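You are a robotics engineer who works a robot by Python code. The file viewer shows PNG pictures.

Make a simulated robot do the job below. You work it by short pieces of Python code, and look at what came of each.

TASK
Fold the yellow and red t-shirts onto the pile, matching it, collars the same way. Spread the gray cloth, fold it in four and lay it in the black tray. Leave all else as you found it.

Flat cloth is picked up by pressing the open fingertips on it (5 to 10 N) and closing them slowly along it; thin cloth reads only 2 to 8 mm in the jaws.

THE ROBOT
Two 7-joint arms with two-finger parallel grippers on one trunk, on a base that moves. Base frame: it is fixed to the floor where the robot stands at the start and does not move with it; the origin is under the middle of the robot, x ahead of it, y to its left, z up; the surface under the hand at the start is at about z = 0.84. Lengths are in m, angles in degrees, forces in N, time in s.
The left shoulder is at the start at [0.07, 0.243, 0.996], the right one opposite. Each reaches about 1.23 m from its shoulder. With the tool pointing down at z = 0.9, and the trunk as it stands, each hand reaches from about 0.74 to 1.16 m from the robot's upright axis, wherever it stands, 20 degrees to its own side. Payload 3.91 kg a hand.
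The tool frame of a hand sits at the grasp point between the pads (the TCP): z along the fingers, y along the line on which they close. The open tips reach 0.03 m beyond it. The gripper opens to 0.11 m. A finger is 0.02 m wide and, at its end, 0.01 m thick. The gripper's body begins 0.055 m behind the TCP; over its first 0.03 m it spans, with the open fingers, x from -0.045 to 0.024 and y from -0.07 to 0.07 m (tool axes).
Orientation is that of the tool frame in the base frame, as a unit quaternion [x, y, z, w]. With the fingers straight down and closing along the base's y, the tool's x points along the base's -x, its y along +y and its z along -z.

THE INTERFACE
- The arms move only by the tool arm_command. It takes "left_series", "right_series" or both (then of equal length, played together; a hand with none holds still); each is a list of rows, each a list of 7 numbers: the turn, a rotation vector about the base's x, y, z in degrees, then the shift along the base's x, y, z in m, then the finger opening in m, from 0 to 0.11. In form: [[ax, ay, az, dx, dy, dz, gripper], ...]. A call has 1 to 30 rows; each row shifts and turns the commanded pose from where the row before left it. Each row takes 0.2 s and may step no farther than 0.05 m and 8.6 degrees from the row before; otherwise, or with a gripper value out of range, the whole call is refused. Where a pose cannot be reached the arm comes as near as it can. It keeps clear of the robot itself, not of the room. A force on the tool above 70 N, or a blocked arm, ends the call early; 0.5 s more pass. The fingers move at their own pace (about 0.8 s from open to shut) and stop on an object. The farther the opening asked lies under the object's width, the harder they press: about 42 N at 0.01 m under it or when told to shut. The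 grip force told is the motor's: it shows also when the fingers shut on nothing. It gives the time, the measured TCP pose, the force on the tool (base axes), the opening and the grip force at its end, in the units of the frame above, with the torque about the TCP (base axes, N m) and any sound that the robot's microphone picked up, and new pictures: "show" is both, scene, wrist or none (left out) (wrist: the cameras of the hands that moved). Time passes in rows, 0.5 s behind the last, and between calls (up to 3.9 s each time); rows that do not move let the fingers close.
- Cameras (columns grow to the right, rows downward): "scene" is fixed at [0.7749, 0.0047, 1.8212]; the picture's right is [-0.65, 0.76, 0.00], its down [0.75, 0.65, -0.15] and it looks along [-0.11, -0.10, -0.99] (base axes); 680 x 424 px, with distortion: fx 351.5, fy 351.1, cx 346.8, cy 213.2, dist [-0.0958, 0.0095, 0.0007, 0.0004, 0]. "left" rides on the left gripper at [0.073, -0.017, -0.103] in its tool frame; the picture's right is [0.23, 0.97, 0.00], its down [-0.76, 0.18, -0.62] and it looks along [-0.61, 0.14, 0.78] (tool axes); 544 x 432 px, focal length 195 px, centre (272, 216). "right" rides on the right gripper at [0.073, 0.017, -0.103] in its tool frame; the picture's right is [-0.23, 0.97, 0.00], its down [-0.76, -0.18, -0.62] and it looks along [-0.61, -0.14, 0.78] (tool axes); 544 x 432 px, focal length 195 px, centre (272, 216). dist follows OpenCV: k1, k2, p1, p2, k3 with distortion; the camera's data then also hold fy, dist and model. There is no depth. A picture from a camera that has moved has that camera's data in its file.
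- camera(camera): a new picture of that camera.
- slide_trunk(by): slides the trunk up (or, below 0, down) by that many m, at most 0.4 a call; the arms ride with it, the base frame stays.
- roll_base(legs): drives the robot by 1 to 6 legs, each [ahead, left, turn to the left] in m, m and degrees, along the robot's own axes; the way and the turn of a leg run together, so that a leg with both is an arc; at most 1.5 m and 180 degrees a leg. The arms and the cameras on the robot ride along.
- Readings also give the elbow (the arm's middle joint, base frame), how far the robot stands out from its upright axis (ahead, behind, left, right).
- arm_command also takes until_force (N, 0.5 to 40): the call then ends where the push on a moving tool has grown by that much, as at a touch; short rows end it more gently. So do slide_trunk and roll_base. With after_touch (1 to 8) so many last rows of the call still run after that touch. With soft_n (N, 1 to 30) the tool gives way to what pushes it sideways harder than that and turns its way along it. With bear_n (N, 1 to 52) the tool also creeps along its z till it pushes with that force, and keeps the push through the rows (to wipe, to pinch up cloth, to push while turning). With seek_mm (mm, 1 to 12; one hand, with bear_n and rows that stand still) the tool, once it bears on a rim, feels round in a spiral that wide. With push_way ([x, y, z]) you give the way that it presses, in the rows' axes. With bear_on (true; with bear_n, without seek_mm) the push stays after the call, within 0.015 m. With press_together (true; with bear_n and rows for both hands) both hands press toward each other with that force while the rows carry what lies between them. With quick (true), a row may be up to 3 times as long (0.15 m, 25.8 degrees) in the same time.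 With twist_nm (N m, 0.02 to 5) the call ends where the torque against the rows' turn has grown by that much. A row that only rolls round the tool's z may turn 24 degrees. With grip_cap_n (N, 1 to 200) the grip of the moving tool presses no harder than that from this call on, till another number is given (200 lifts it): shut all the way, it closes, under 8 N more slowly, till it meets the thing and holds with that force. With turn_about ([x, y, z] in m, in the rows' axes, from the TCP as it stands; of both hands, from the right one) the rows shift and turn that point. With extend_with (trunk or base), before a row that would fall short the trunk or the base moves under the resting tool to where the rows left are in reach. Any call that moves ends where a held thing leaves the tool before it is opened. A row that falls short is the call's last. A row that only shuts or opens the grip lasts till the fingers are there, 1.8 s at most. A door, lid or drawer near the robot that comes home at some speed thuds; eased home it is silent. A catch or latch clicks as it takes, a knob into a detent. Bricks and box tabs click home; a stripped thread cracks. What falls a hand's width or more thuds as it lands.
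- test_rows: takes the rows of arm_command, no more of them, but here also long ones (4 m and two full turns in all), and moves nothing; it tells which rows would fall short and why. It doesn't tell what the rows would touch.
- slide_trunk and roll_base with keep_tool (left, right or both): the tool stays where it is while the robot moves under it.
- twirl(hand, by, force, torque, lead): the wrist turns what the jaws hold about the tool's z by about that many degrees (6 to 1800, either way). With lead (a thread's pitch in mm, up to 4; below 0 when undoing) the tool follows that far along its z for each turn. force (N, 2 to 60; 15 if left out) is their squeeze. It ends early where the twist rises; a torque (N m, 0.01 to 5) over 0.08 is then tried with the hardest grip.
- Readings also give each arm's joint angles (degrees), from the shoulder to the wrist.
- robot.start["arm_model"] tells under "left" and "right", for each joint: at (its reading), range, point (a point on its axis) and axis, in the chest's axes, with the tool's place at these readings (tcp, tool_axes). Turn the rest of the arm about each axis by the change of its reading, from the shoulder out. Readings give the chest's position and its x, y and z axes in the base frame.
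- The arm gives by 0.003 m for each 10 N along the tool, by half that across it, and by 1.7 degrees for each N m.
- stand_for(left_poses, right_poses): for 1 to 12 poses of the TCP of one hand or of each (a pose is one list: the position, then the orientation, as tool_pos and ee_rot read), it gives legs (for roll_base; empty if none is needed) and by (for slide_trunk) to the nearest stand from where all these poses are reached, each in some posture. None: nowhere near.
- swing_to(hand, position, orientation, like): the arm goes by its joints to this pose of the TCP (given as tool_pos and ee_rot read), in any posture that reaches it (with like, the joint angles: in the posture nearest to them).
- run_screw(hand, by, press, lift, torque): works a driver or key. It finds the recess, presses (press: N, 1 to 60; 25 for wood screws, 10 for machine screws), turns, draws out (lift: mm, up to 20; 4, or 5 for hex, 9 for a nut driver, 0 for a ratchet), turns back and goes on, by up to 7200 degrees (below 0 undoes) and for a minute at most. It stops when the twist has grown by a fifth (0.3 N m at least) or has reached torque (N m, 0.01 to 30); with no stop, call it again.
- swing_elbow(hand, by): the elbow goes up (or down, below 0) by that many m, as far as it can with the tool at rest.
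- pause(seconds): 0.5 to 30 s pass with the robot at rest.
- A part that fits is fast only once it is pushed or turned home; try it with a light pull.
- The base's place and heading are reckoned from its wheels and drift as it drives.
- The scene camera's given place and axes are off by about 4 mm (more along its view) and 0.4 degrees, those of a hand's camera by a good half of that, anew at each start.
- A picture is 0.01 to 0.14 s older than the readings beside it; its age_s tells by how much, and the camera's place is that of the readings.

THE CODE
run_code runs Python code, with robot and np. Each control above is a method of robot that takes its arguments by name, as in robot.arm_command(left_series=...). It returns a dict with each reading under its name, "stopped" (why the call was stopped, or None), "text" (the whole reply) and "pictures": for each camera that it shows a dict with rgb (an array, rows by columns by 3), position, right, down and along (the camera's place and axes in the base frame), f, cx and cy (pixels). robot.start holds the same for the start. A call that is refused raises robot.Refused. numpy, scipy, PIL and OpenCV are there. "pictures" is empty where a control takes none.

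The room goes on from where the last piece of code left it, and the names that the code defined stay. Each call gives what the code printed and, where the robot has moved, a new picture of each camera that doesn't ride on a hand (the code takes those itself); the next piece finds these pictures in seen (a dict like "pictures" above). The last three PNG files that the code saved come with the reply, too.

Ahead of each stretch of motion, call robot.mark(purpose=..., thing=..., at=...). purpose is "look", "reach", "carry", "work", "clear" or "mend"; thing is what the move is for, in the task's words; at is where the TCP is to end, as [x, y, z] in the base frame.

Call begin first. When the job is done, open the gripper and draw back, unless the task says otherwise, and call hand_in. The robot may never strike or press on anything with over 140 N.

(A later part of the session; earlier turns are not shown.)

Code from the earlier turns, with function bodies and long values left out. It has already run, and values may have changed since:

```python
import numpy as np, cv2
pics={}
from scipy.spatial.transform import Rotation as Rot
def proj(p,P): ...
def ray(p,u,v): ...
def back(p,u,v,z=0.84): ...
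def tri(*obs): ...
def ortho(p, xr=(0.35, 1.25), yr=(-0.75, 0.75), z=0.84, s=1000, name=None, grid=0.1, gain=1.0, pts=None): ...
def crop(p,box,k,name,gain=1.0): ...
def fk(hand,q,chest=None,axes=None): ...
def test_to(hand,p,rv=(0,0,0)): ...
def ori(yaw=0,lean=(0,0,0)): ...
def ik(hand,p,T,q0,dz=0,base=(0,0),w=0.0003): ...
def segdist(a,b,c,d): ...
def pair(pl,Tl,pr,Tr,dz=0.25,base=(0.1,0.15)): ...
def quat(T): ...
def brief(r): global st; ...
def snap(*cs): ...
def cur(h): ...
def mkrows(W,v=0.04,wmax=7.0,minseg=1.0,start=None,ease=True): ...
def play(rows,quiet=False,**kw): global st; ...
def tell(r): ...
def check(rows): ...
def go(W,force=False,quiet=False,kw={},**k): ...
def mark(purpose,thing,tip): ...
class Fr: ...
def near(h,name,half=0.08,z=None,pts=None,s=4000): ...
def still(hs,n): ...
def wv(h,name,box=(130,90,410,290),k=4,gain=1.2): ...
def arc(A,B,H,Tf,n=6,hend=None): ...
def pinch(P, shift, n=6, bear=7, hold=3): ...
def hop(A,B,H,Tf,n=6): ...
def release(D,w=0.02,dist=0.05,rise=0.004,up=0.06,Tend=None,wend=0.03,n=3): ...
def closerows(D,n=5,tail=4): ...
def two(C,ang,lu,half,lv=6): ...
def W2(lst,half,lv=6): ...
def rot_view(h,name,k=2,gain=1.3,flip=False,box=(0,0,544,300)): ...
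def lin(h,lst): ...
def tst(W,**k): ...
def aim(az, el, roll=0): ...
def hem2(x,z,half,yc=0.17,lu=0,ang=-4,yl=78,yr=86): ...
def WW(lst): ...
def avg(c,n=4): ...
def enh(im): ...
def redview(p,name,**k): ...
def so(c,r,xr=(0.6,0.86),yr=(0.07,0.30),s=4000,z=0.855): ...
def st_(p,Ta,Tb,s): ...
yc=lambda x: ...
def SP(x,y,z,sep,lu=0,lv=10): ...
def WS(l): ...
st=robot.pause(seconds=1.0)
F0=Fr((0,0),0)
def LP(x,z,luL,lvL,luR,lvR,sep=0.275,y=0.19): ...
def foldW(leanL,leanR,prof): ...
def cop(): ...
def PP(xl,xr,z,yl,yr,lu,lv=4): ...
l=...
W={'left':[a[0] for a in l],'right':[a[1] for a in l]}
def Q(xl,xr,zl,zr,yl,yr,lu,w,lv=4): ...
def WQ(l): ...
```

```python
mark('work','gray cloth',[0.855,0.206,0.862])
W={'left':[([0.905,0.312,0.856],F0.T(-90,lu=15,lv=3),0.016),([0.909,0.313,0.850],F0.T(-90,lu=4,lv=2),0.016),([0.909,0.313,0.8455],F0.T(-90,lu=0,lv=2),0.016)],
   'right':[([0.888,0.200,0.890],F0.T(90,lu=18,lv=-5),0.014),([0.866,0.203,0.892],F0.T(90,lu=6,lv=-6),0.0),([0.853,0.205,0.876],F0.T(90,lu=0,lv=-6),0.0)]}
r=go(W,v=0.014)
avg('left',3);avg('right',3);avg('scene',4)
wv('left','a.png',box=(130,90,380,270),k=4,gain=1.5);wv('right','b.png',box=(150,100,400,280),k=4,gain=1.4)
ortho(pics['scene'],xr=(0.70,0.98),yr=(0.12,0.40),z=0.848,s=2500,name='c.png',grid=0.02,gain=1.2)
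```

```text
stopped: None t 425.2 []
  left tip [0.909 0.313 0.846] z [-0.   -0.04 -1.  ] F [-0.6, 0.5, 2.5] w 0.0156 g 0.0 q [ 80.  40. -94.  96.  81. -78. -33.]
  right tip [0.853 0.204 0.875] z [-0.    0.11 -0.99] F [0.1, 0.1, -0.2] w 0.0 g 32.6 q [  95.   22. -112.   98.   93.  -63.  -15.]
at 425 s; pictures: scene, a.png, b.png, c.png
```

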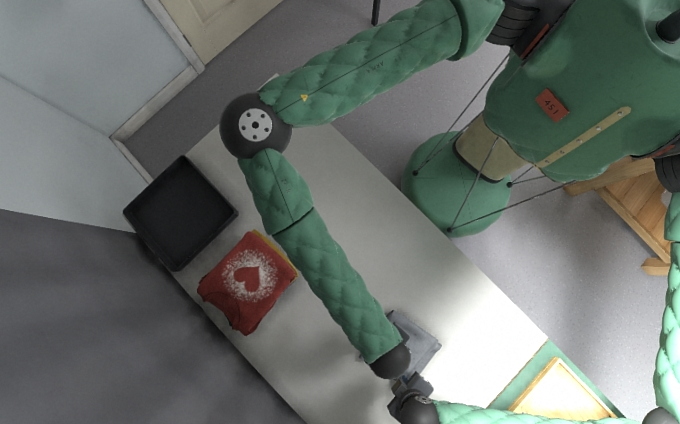

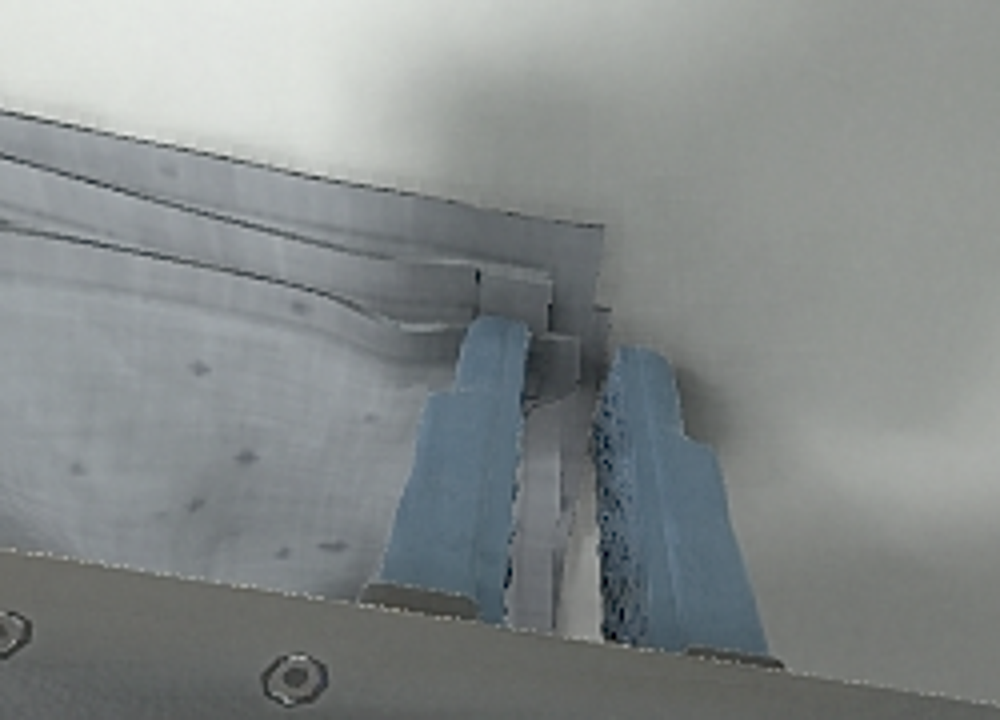

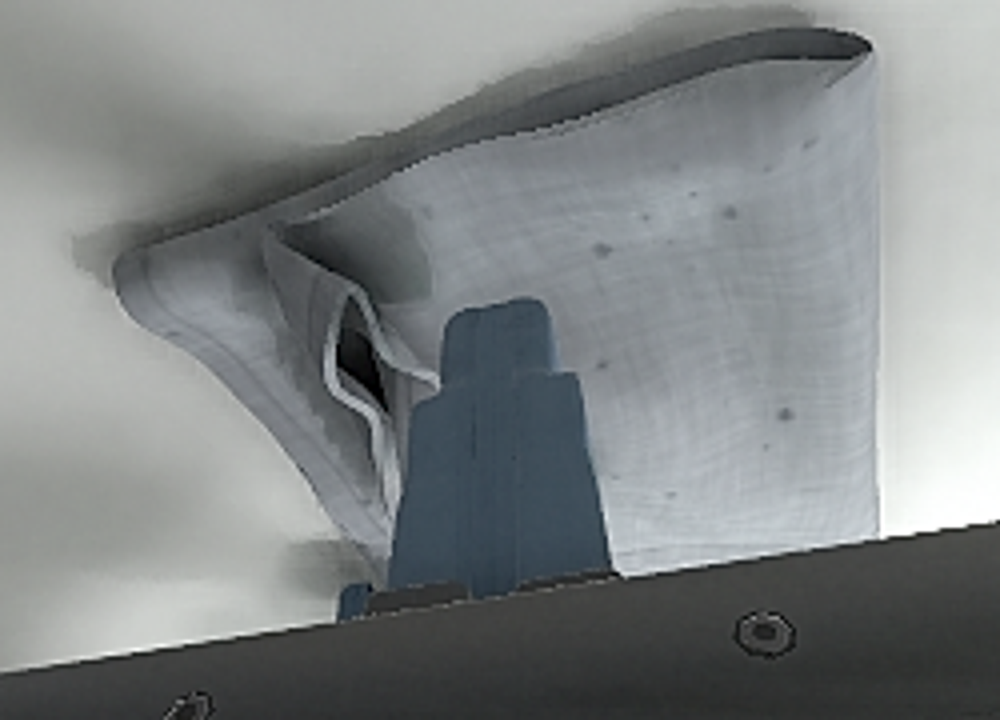

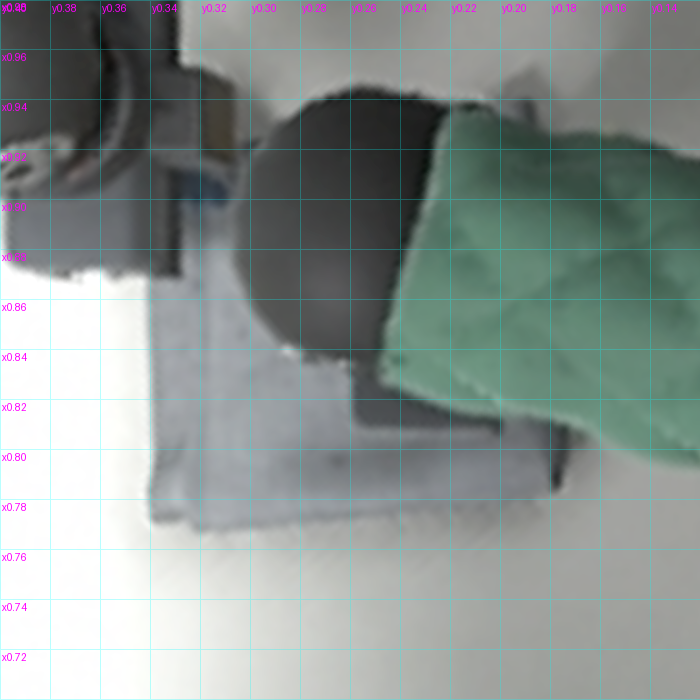

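```python
mark('work','gray cloth',[0.906,0.203,0.846])
r=go({'right':[([0.866,0.205,0.866],F0.T(90,lv=-4),None),([0.893,0.205,0.860],F0.T(90,lv=-3),None),([0.905,0.204,0.853],F0.T(90,lv=-2),None),([0.906,0.204,0.8445],F0.T(90,lv=-2),None)]},v=[0.014,0.012,0.008,0.005])
avg('right',3)
wv('right','b.png',box=(170,100,420,280),k=4,gain=1.4)
```

```text
stopped: None t 427.3 []
  left tip [0.909 0.313 0.846] z [-0.   -0.04 -1.  ] F [-0.5, -0.1, 2.2] w 0.0156 g 0.0 q [ 80.  40. -94.  96.  82. -78. -33.]
  right tip [0.907 0.204 0.846] z [ 0.    0.04 -1.  ] F [-0.1, 0.5, 1.5] w 0.0 g 32.5 q [  94.   18. -114.   89.   94.  -65.  -21.]
at 427 s; pictures: scene, b.png
```

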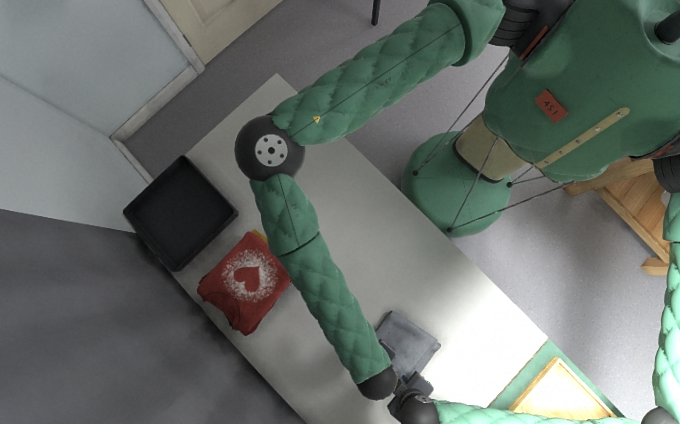

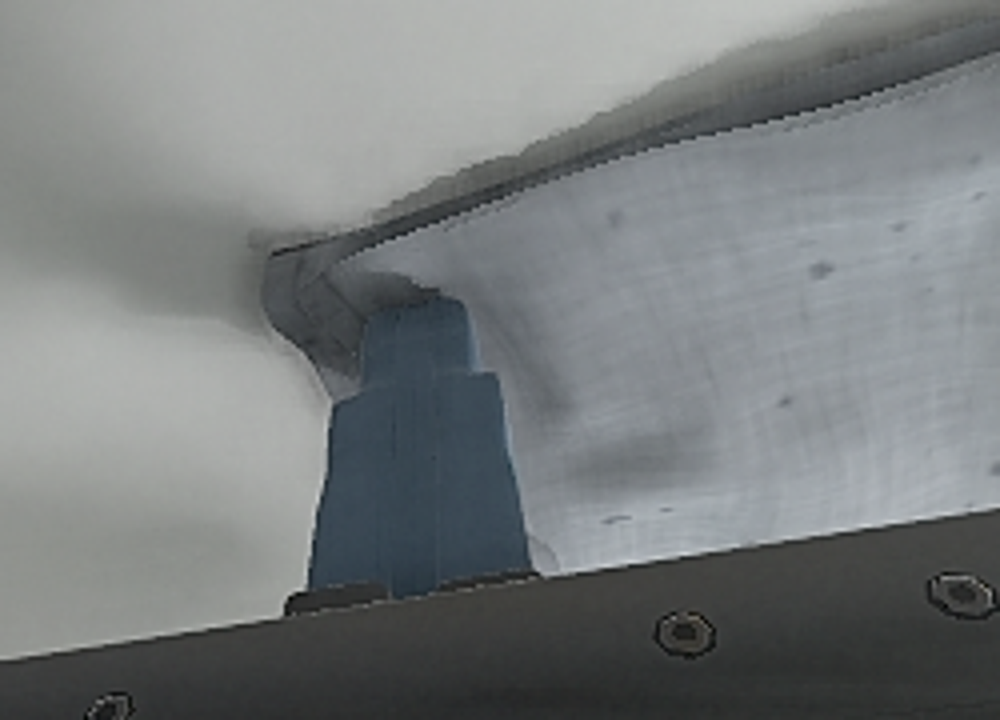

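```python
pL,_=cur('left');pR,_=cur('right')
Fc=Fr((0.771,0.248),4)
HL=Fc.p(0.012,0.058,0)*[1,1,0]+[0,0,0.877];HR=Fc.p(0.012,-0.058,0)*[1,1,0]+[0,0,0.877]
print(HL,HR)
TLc=Fc.T(-90,lu=-6,lv=3);TRc=Fc.T(90,lu=-6,lv=-3)
mark('reach','gray cloth',HR-[0,0,0.03])
W={'left':[(pL+[0.002,0,0.028],None,0.018),([0.84,0.310,0.895],Fc.T(-90,lu=-3,lv=3),0.036),(HL,TLc,0.04)],
   'right':[(pR+[0.002,0,0.028],None,0.0),([0.845,0.196,0.895],Fc.T(90,lu=-3,lv=-3),0.036),(HR,TRc,0.04)]}
r=go(W,v=0.03)
avg('left',3);avg('right',3);avg('scene',6)
ortho(pics['left'],xr=(0.73,0.95),yr=(0.15,0.37),z=0.846,s=4000,name='a.png',grid=0.02,gain=1.4)
ortho(pics['right'],xr=(0.73,0.95),yr=(0.15,0.37),z=0.846,s=4000,name='b.png',grid=0.02,gain=1.4)
ortho(pics['scene'],xr=(0.82,1.15),yr=(-0.63,-0.22),z=0.84,s=2500,name='c.png',grid=0.02,gain=2.0)
```

```text
[0.779 0.307 0.877] [0.787 0.191 0.877]
stopped: None t 429.5 []
  left tip [0.779 0.307 0.876] z [ 0.11 -0.05 -0.99] F [-0.8, 0.2, -0.5] w 0.0398 g 0.1 q [ 80.  48. -95. 119.  72. -78. -14.]
  right tip [0.787 0.19  0.875] z [ 0.1   0.06 -0.99] F [-0.2, -0.1, -0.1] w 0.039 g 0.1 q [  98.   23. -116.  110.   83.  -62.   -6.]
at 429 s; pictures: scene, a.png, b.png, c.png
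```

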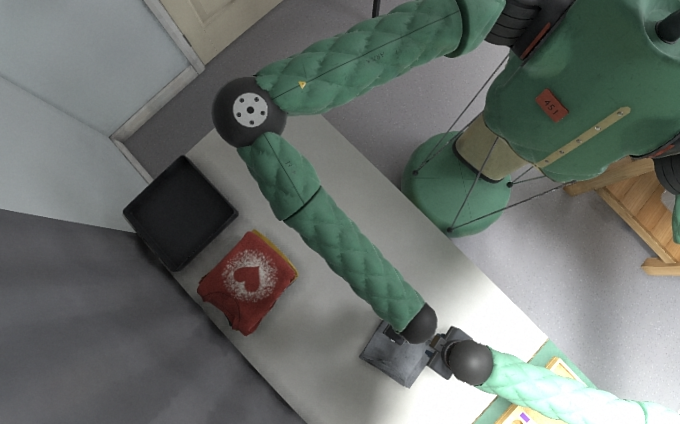

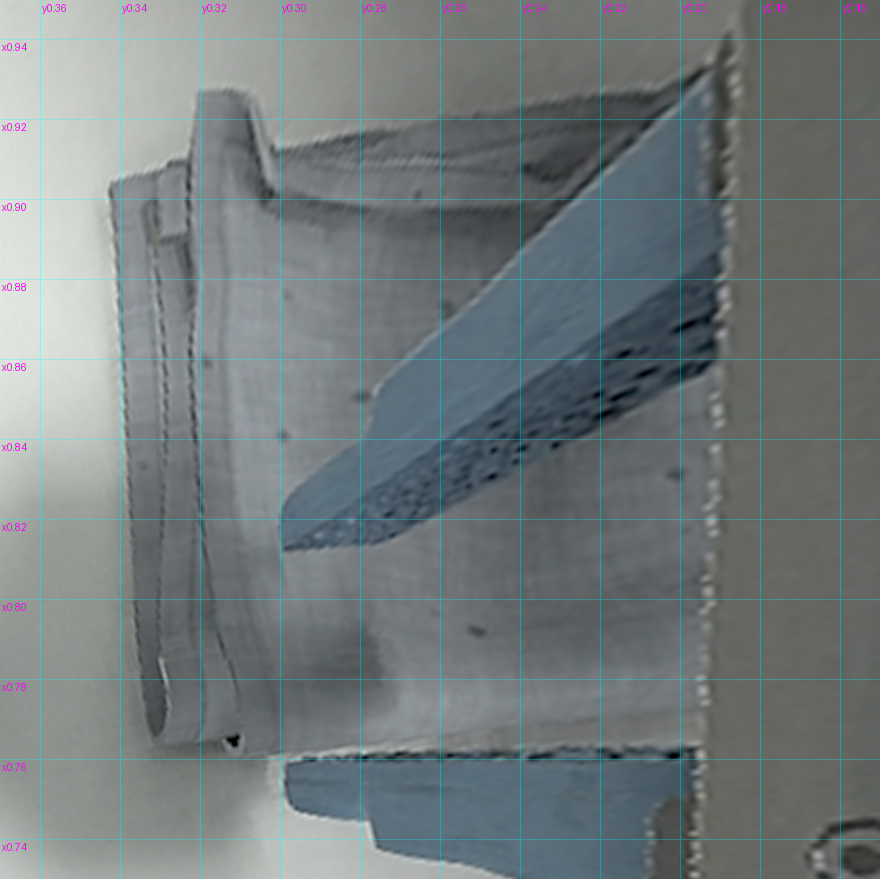

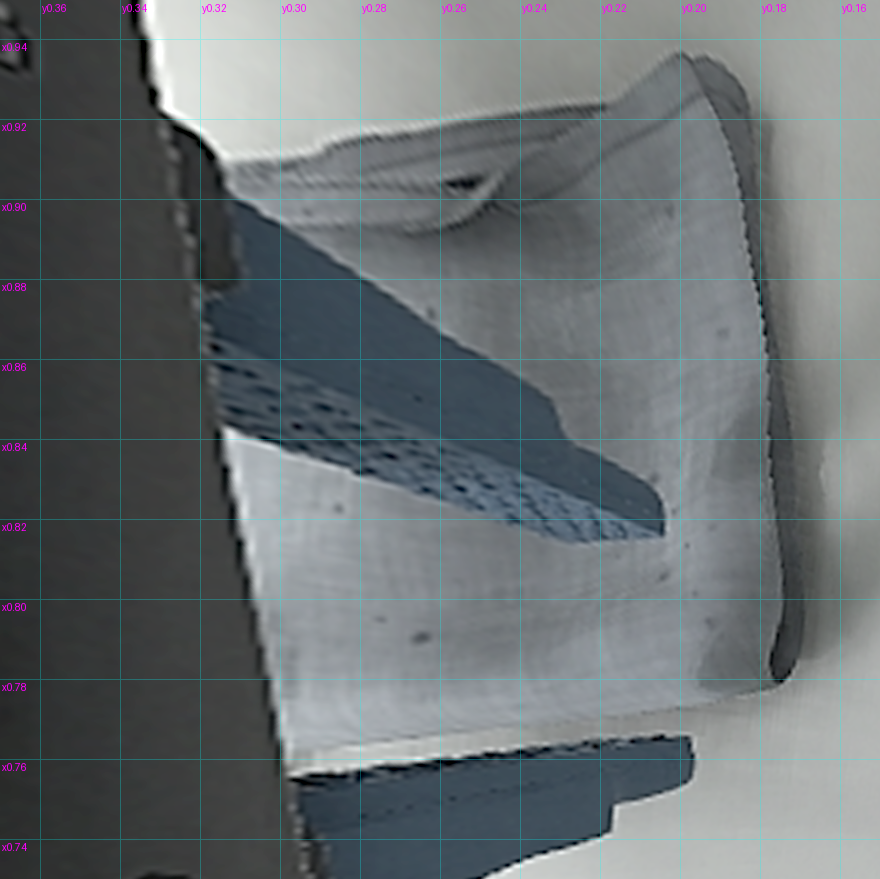

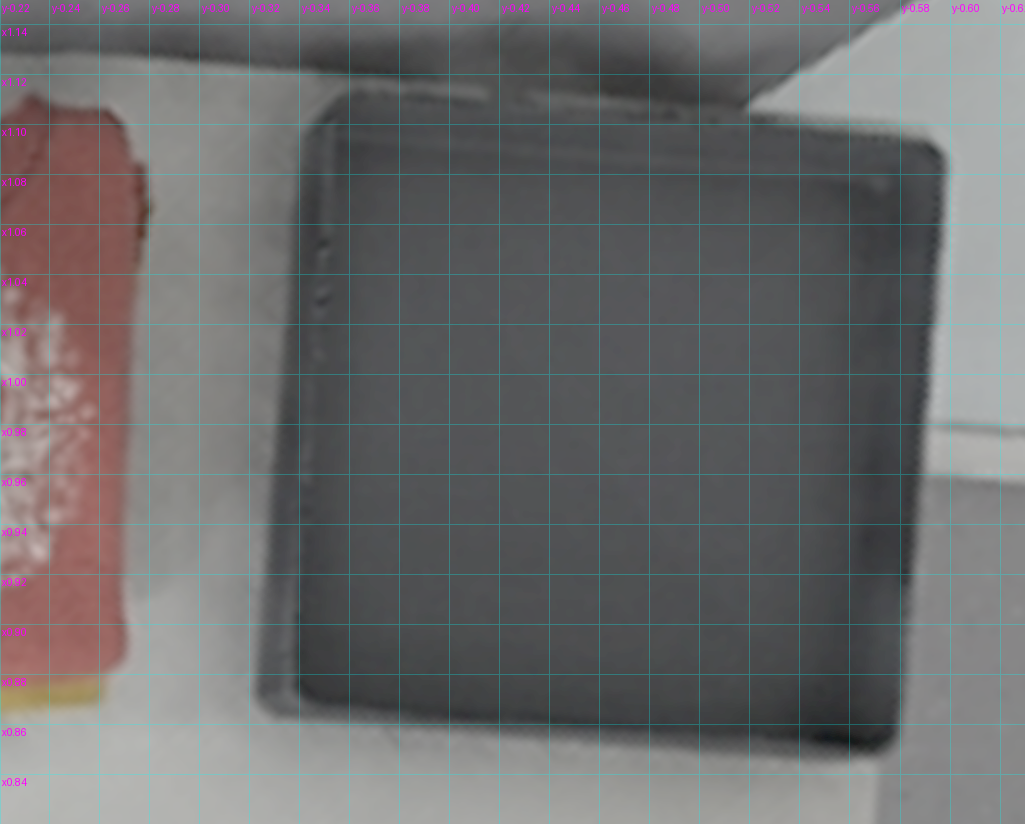

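```python
Fc=Fr((0.771,0.244),7)
PL=np.array([0.7715,0.300,0.849]);PR=np.array([0.7855,0.188,0.851])
TLc=Fc.T(-90,lu=-7,lv=2);TRc=Fc.T(90,lu=-7,lv=-2)
r=go({'left':[(PL+[0.001,0.001,0.012],TLc,0.029),(PL,TLc,0.029)],'right':[(PR+[0,0,0.011],TRc,0.029),(PR,TRc,0.029)]},v=0.012)
avg('left',3);avg('right',3)
near('left','a.png',half=0.045,z=0.845,s=6000);near('right','b.png',half=0.045,z=0.845,s=6000)
```

```text
stopped: None t 430.9 []
  left tip [0.771 0.3   0.85 ] z [ 0.13 -0.02 -0.99] F [-0.7, 0.4, -0.3] w 0.0289 g 0.0 q [ 78.  47. -96. 119.  68. -78.  -8.]
  right tip [0.785 0.189 0.851] z [ 0.11  0.05 -0.99] F [0.0, -0.1, 0.1] w 0.0289 g 0.1 q [  97.   22. -117.  110.   80.  -62.   -7.]
at 431 s; pictures: scene, a.png, b.png
```

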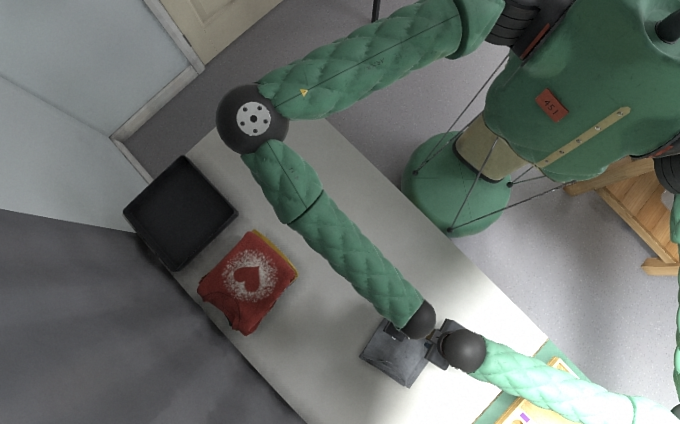

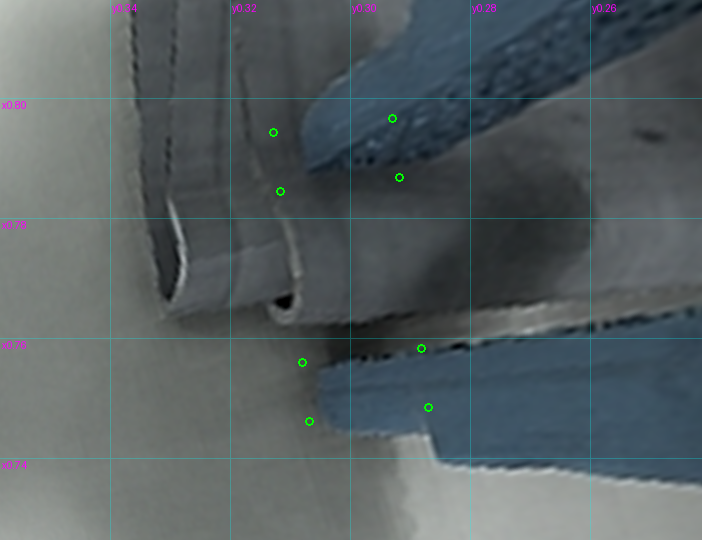

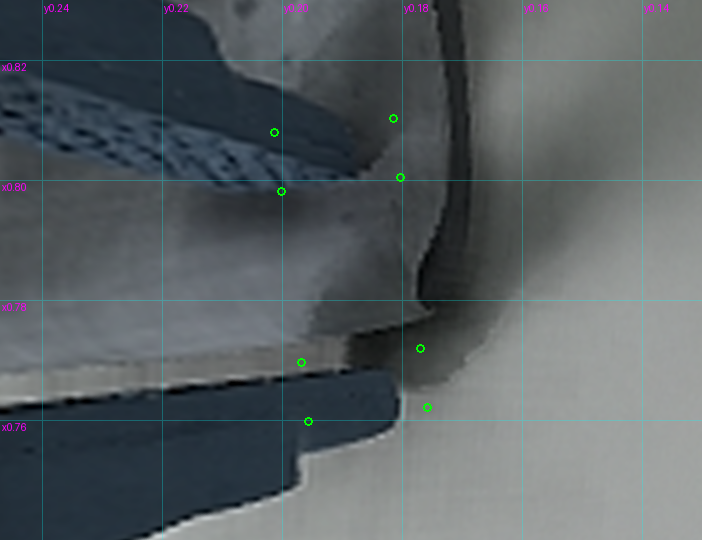

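```python
H=['left','right']
r=play({h+'_series':[[0,0,0,0,0,-0.0013,0.029]]*3+[[0,0,0,0,0,0,0.029]] for h in H},bear_n=8,quiet=True)
for _ in range(3):
    if all(5.5<abs(st[h+'_ft_force'][2])<13 for h in H): break
    r=play(still(H,2),bear_n=8,quiet=True)
tell(r); print([st[h+'_ft_torque'] for h in H])
def tiltclose(h,u,w0,ws,dtil):
    p,T=cur(h); rows=[];Tp=T;pp=p.copy(); ax=np.cross([0,0,1],u)
    for k,w in enumerate(ws):
        Tn=Rot.from_rotvec(np.radians(-dtil*((k+1)/len(ws))**1.5)*ax).as_matrix()@T
        pn=p+u*(w0-max(w,0.006))/2
        d=(pn-0.03*Tn[:,2])-(pp-0.03*Tp[:,2]); rv=np.degrees(Rot.from_matrix(Tn@Tp.T).as_rotvec())
        rows.append([float(x) for x in np.r_[rv,d,w]]);Tp=Tn;pp=pn
    return rows+[[0,0,0,0,0,0,0.0]]*4
rows={h+'_series':tiltclose(h,np.array(Fc.u),0.029,[0.0245,0.020,0.0155,0.011,0.006,0.0],6) for h in H}
r=play(rows,bear_n=8)
avg('left',3);avg('right',3)
wv('left','a.png',box=(220,130,380,250),k=6,gain=1.6);wv('right','b.png',box=(170,130,330,250),k=6,gain=1.5)
```

```text
stopped: None t 431.8 []
  left tip [0.772 0.3   0.843] z [ 0.13 -0.01 -0.99] F [0.4, 0.4, 10.8] w 0.0285 g 0.2 q [ 77.  47. -96. 118.  68. -78.  -8.]
  right tip [0.785 0.189 0.843] z [ 0.11  0.04 -0.99] F [0.1, -1.1, 10.5] w 0.0289 g 0.0 q [  96.   22. -117.  109.   80.  -62.   -8.]
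[[0.06, -0.03, -0.02], [-0.14, 0.19, 0.03]]
stopped: None t 434.2 []
  left tip [0.783 0.301 0.844] z [ 0.23 -0.01 -0.97] F [-0.4, -1.5, 8.4] w 0.0055 g 25.5 q [ 77.  47. -96. 120.  61. -77.  -6.]
  right tip [0.796 0.19  0.843] z [ 0.21  0.05 -0.98] F [-2.6, -0.6, 5.6] w 0.0086 g 31.1 q [  96.   22. -118.  110.   72.  -61.   -3.]
at 434 s; pictures: scene, a.png, b.png
```

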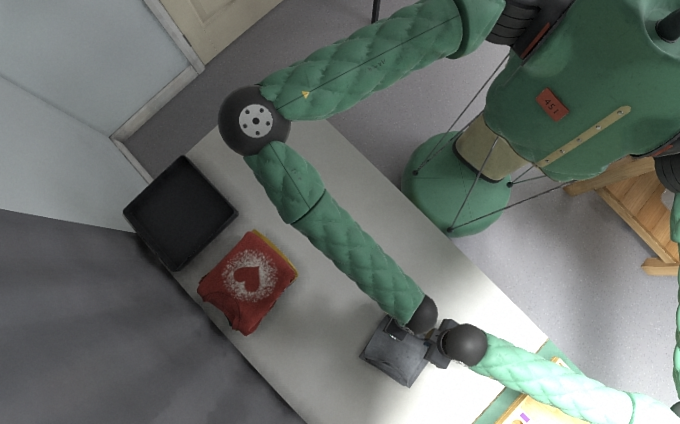

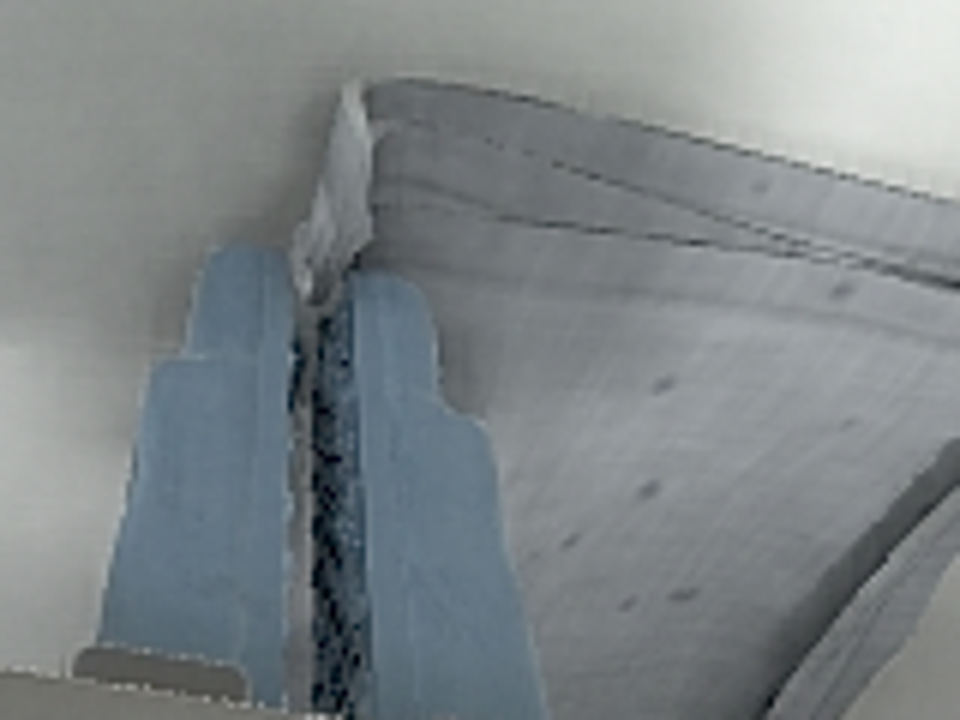

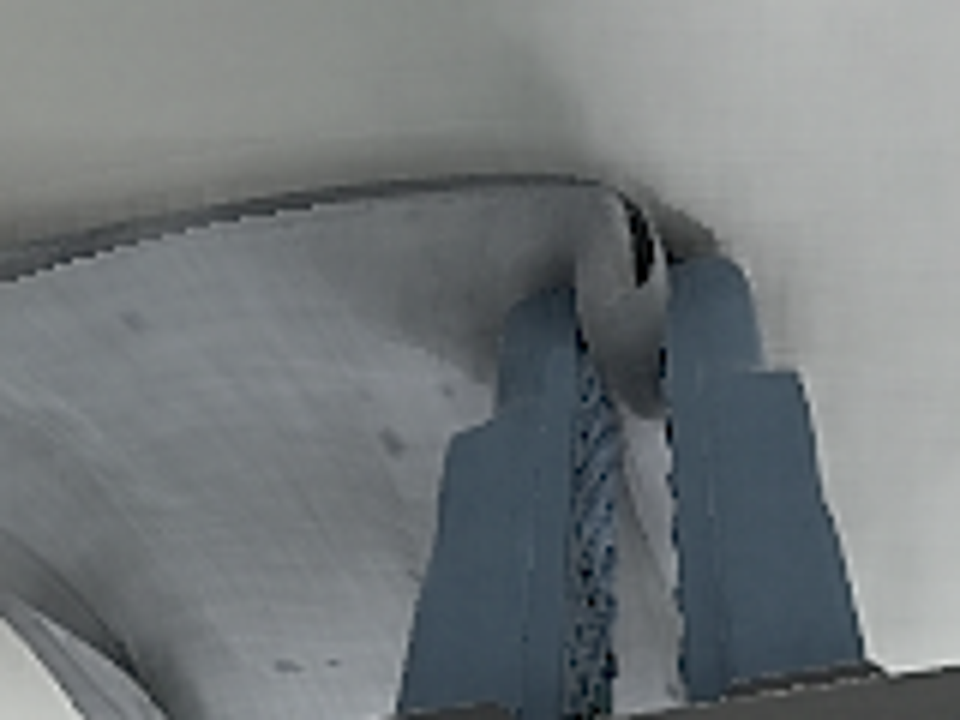

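```python
p=avg('scene',4)
for n,uv in [('corner',(112,137)),('door a',(203,68)),('door b',(280,2)),('leg',(375,25)),('base front',(403,180)),('base2',(440,230)),('base3',(450,133))]:
    print(n,back(p,*uv,0.0).round(2),back(p,*uv,0.2).round(2))
crop(p,(200,0,560,240),3,'a.png',1.2)
Ft=Fr((0.974,-0.453),-4.4)
def TP(u,z,lu,w=None,v0=-0.011,half=0.0555,lv=3):
    a=Ft.p(u,v0+half,0);b=Ft.p(u,v0-half,0);a[2]=z;b[2]=z
    return (a,Ft.T(-90,lu=lu,lv=lv),w),(b,Ft.T(90,lu=lu,lv=-lv),w)
def pose(a): return [float(x) for x in np.r_[a[0]-0.03*a[1][:,2],Rot.from_matrix(a[1]).as_quat()]]
l=[TP(0.03,1.08,-20),TP(0.065,0.98,-28),TP(-0.05,0.856,-32)]
print(robot.stand_for(left_poses=[pose(a[0]) for a in l],right_poses=[pose(a[1]) for a in l])['text'])
print(np.linalg.norm(cur('left')[0]-cur('right')[0]))
```

```text
corner [ 1.11 -1.48  0.  ] [ 1.07 -1.31  0.2 ]
door a [ 0.47 -1.36 -0.  ] [ 0.5  -1.21  0.2 ]
door b [-0.14 -1.32  0.  ] [-0.04 -1.17  0.2 ]
leg [-0.39 -0.78  0.  ] [-0.26 -0.69  0.2 ]
base front [ 0.24 -0.06  0.  ] [ 0.3  -0.05  0.2 ]
base2 [0.32 0.26 0.  ] [0.37 0.23 0.2 ]
base3 [-0.14 -0.03  0.  ] [-0.04 -0.03  0.2 ]
legs: [[0.15, -0.15, 0.0], [0.0, 0.0, -15.0]]
by: 0.0
0.11135576779214655
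at 434 s; pictures: scene, a.png
```

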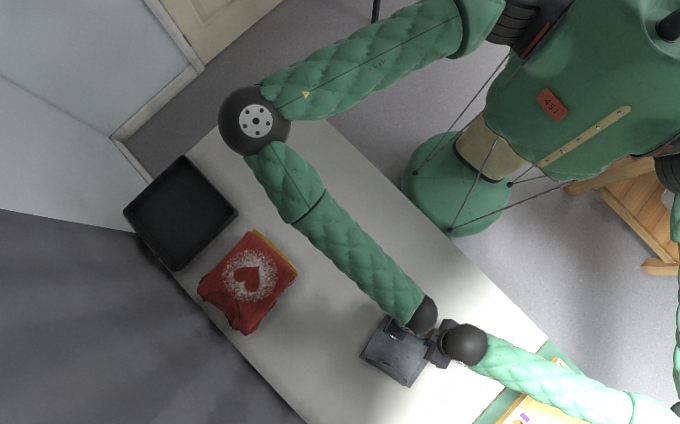

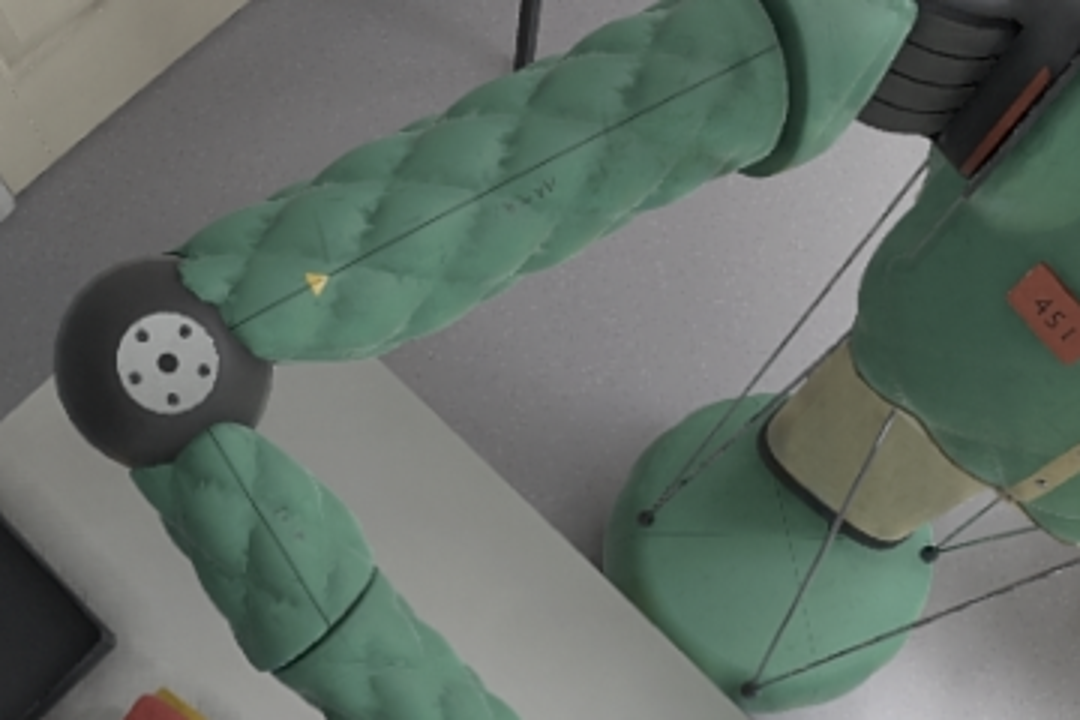

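```python
pL,TL=cur('left');pR,TR=cur('right')
def CP(x,y,z,ang,lu,half=0.0555,lv=3):
    F=Fr((x,y),ang);a=F.p(0,half,0);b=F.p(0,-half,0);a[2]=z;b[2]=z
    return (a,F.T(-90,lu=lu,lv=lv),None),(b,F.T(90,lu=lu,lv=-lv),None)
c0=(pL+pR)/2; print(c0)
lift=[CP(0.815,0.247,0.895,7,-10),CP(0.855,0.235,0.98,6,-10),CP(0.875,0.17,1.09,4,-12)]
for d in (0.28,0.35,0.42):
    sh=lambda a:tuple((q[0]+[0,d,0],q[1],q[2]) for q in a)
    l=lift+[sh(TP(0.0,1.09,-20)),sh(TP(0.07,0.98,-28)),sh(TP(-0.05,0.856,-32)),sh(TP(-0.1,0.95,-20))]
    rows=mkrows(WQ(l),v=0.045); print(d,len(rows['left_series']),check(rows))
```

```text
[0.79  0.245 0.844]
0.28 30 True
0.35 28 True
0.42 26 True
at 434 s; pictures: scene
```

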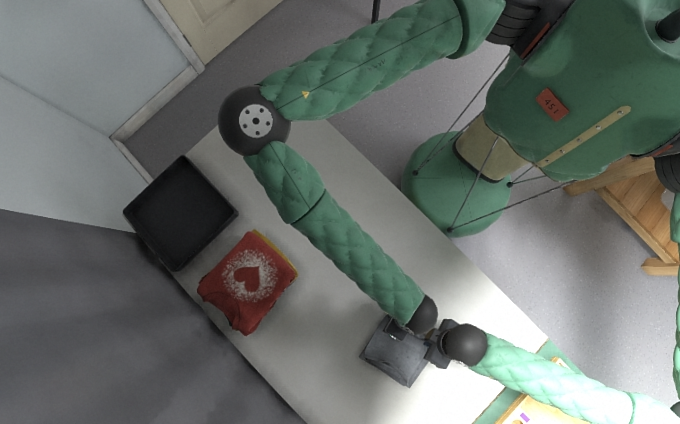

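```python
tgt=TP(-0.01,1.12,-20)
d=0.33
l=[CP(0.812,0.247,0.89,7,-11),CP(0.85,0.235,0.985,6,-11),CP(0.885,0.15,1.105,2,-14),tuple((q[0]+[0,d,0],q[1],q[2]) for q in tgt)]
mark('carry','gray cloth',TP(-0.05,0.856,-30)[1][0])
r=go(WQ(l),v=[0.022,0.032,0.04,0.04])
avg('left',2);avg('right',2)
wv('left','a.png',box=(170,60,400,270),k=4,gain=1.4);wv('right','b.png',box=(150,60,380,270),k=4,gain=1.4)
```

```text
stopped: None t 438.5 []
  left tip [ 0.968 -0.08   1.117] z [ 0.33 -0.08 -0.94] F [-1.4, -1.7, -0.3] w 0.0035 g 42.2 q [ 95.   6. -87.  80.  76. -84. -20.]
  right tip [ 0.959 -0.19   1.119] z [ 0.35  0.03 -0.94] F [0.1, 1.8, -0.1] w 0.0035 g 42.3 q [ 114.   55. -112.  102.   88.  -69.  -38.]
at 439 s; pictures: scene, a.png, b.png
```

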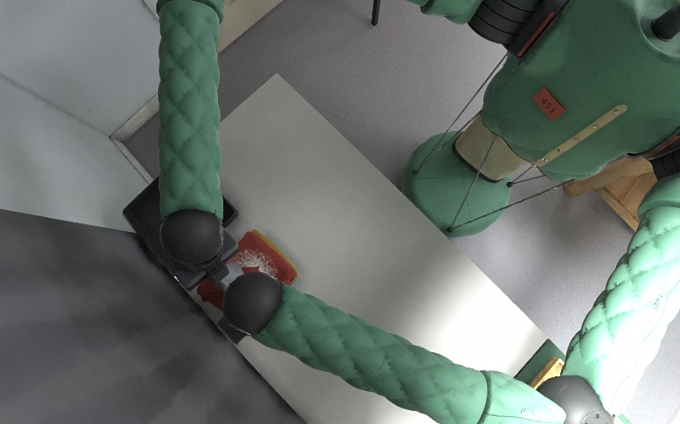

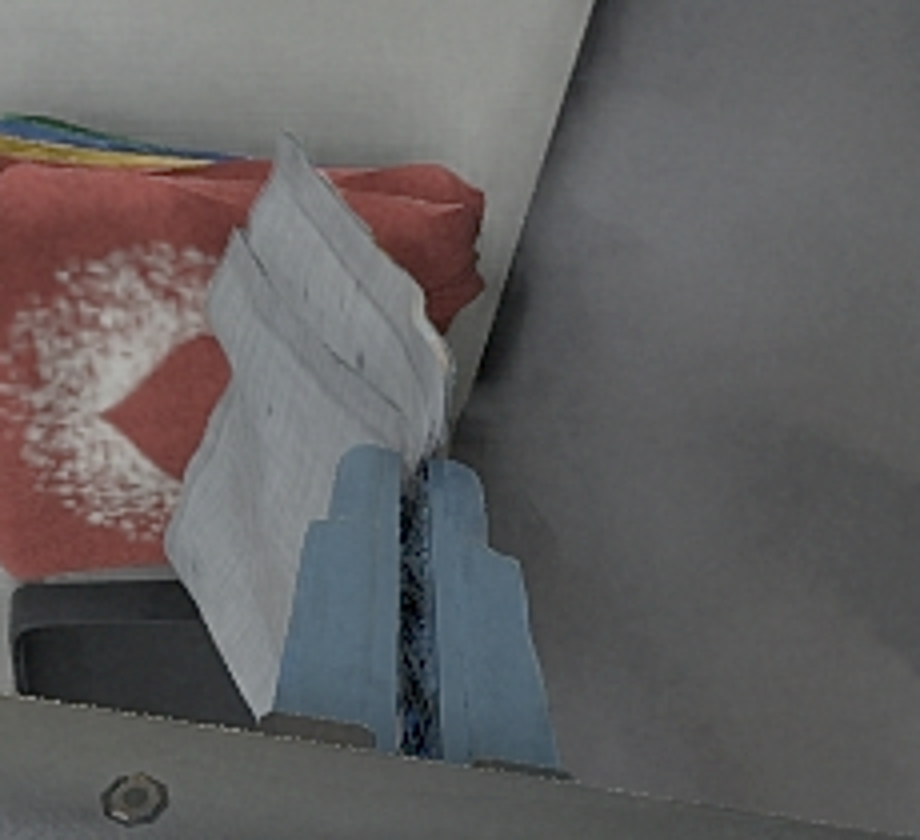

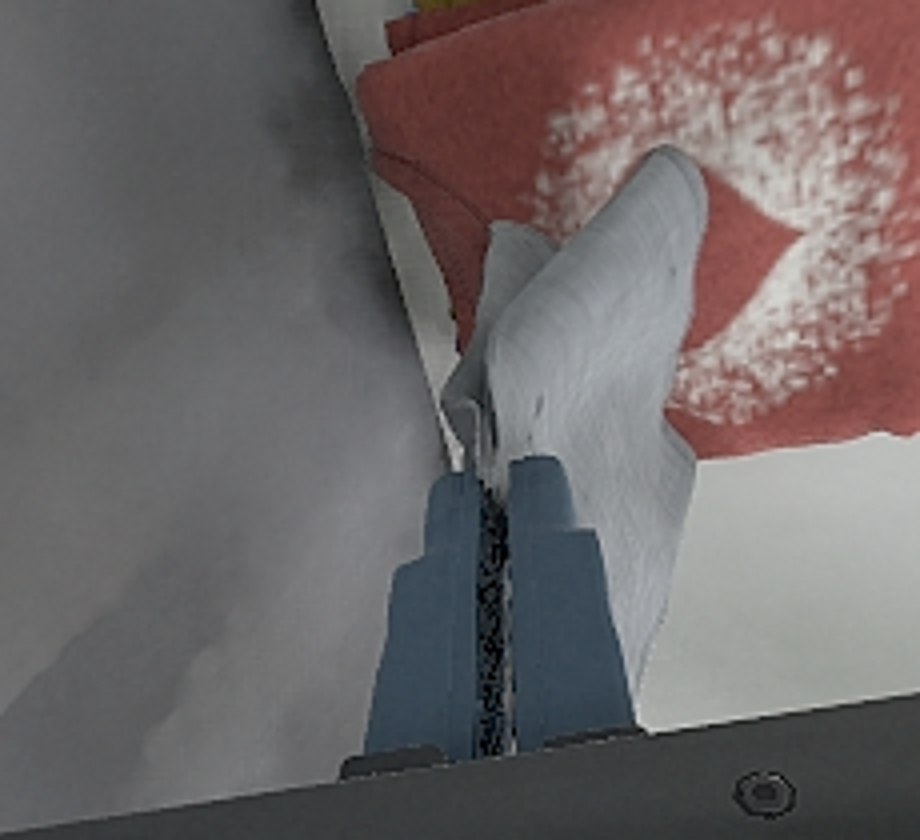

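```python
st=robot.roll_base(legs=[[0.0,-0.33,0.0]]); tell(st); print([l for l in st['text'].split('\n') if 'heading' in l])
avg('left',4);avg('right',4)
ortho(pics['left'],xr=(0.82,1.15),yr=(-0.63,-0.26),z=0.873,s=2500,name='a.png',grid=0.02,gain=1.8)
ortho(pics['right'],xr=(0.82,1.15),yr=(-0.63,-0.26),z=0.873,s=2500,name='b.png',grid=0.02,gain=1.8)
```

```text
stopped: None t 442.6 []
  left tip [ 0.966 -0.408  1.117] z [ 0.33 -0.07 -0.94] F [-0.7, -1.8, -0.5] w 0.0035 g 42.0 q [ 95.   6. -87.  80.  76. -84. -20.]
  right tip [ 0.958 -0.519  1.119] z [ 0.35  0.03 -0.94] F [0.4, 2.7, -0.1] w 0.0035 g 41.9 q [ 114.   54. -112.  102.   88.  -69.  -38.]
['robot x, y, heading: [0.0975, -0.1843, 0.1]']
at 443 s; pictures: scene, a.png, b.png
```

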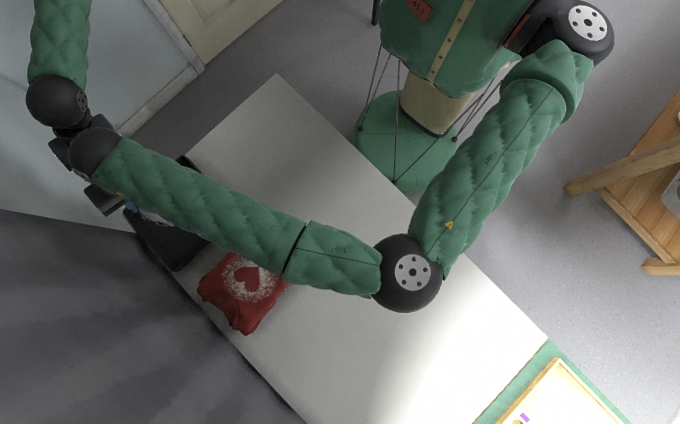

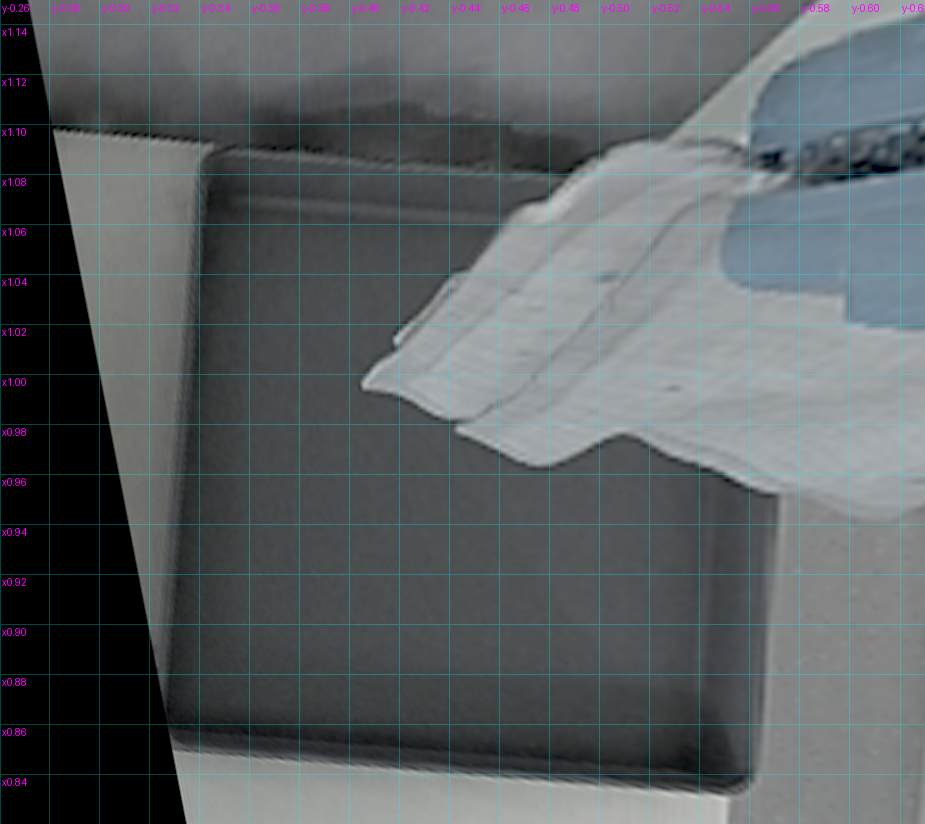

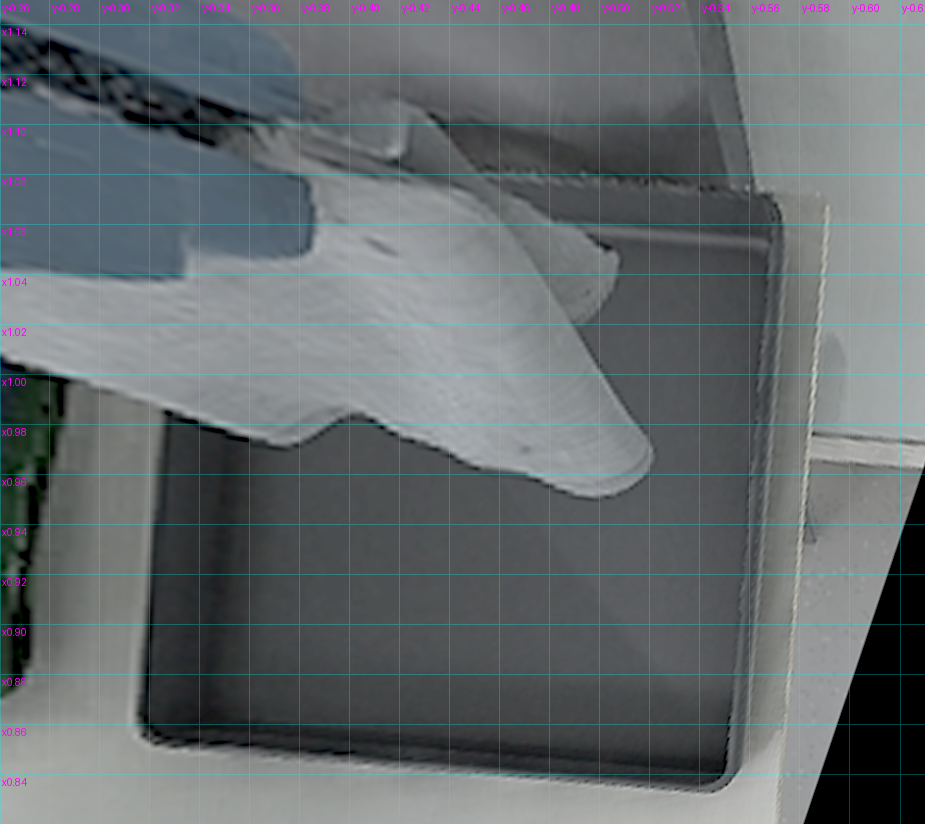

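```python
Ft=Fr((0.961,-0.447),-4.2)
def TP(u,z,lu,w=None,v0=-0.010,half=0.055,lv=3):
    a=Ft.p(u,v0+half,0);b=Ft.p(u,v0-half,0);a[2]=z;b[2]=z
    return (a,Ft.T(-90,lu=lu,lv=lv),w),(b,Ft.T(90,lu=lu,lv=-lv),w)
mark('carry','gray cloth',TP(-0.05,0.858,-28)[1][0])
rest=[TP(0.055,0.974,-32),TP(0.015,0.932,-32),TP(-0.03,0.882,-30),TP(-0.05,0.858,-28)]
print(check(mkrows(WQ([TP(0.045,1.06,-27),TP(0.078,0.997,-32)]+rest),v=0.03)))
r=go(WQ([TP(0.045,1.06,-27),TP(0.078,0.997,-32)]),v=0.022)
avg('left',4);avg('right',4)
wv('left','a.png',box=(150,40,400,270),k=4,gain=1.6);wv('right','b.png',box=(150,40,400,270),k=4,gain=1.6)
```

```text
True
stopped: None t 445.9 []
  left tip [ 1.042 -0.408  0.997] z [ 0.52 -0.09 -0.85] F [-0.7, -1.2, -0.4] w 0.0035 g 41.5 q [ 89.   5. -94.  75.  60. -71. -18.]
  right tip [ 1.034 -0.517  0.997] z [ 0.53  0.01 -0.85] F [0.6, 1.1, -0.1] w 0.0035 g 41.6 q [ 104.   51. -116.   98.   70.  -53.  -30.]
at 446 s; pictures: scene, a.png, b.png
```

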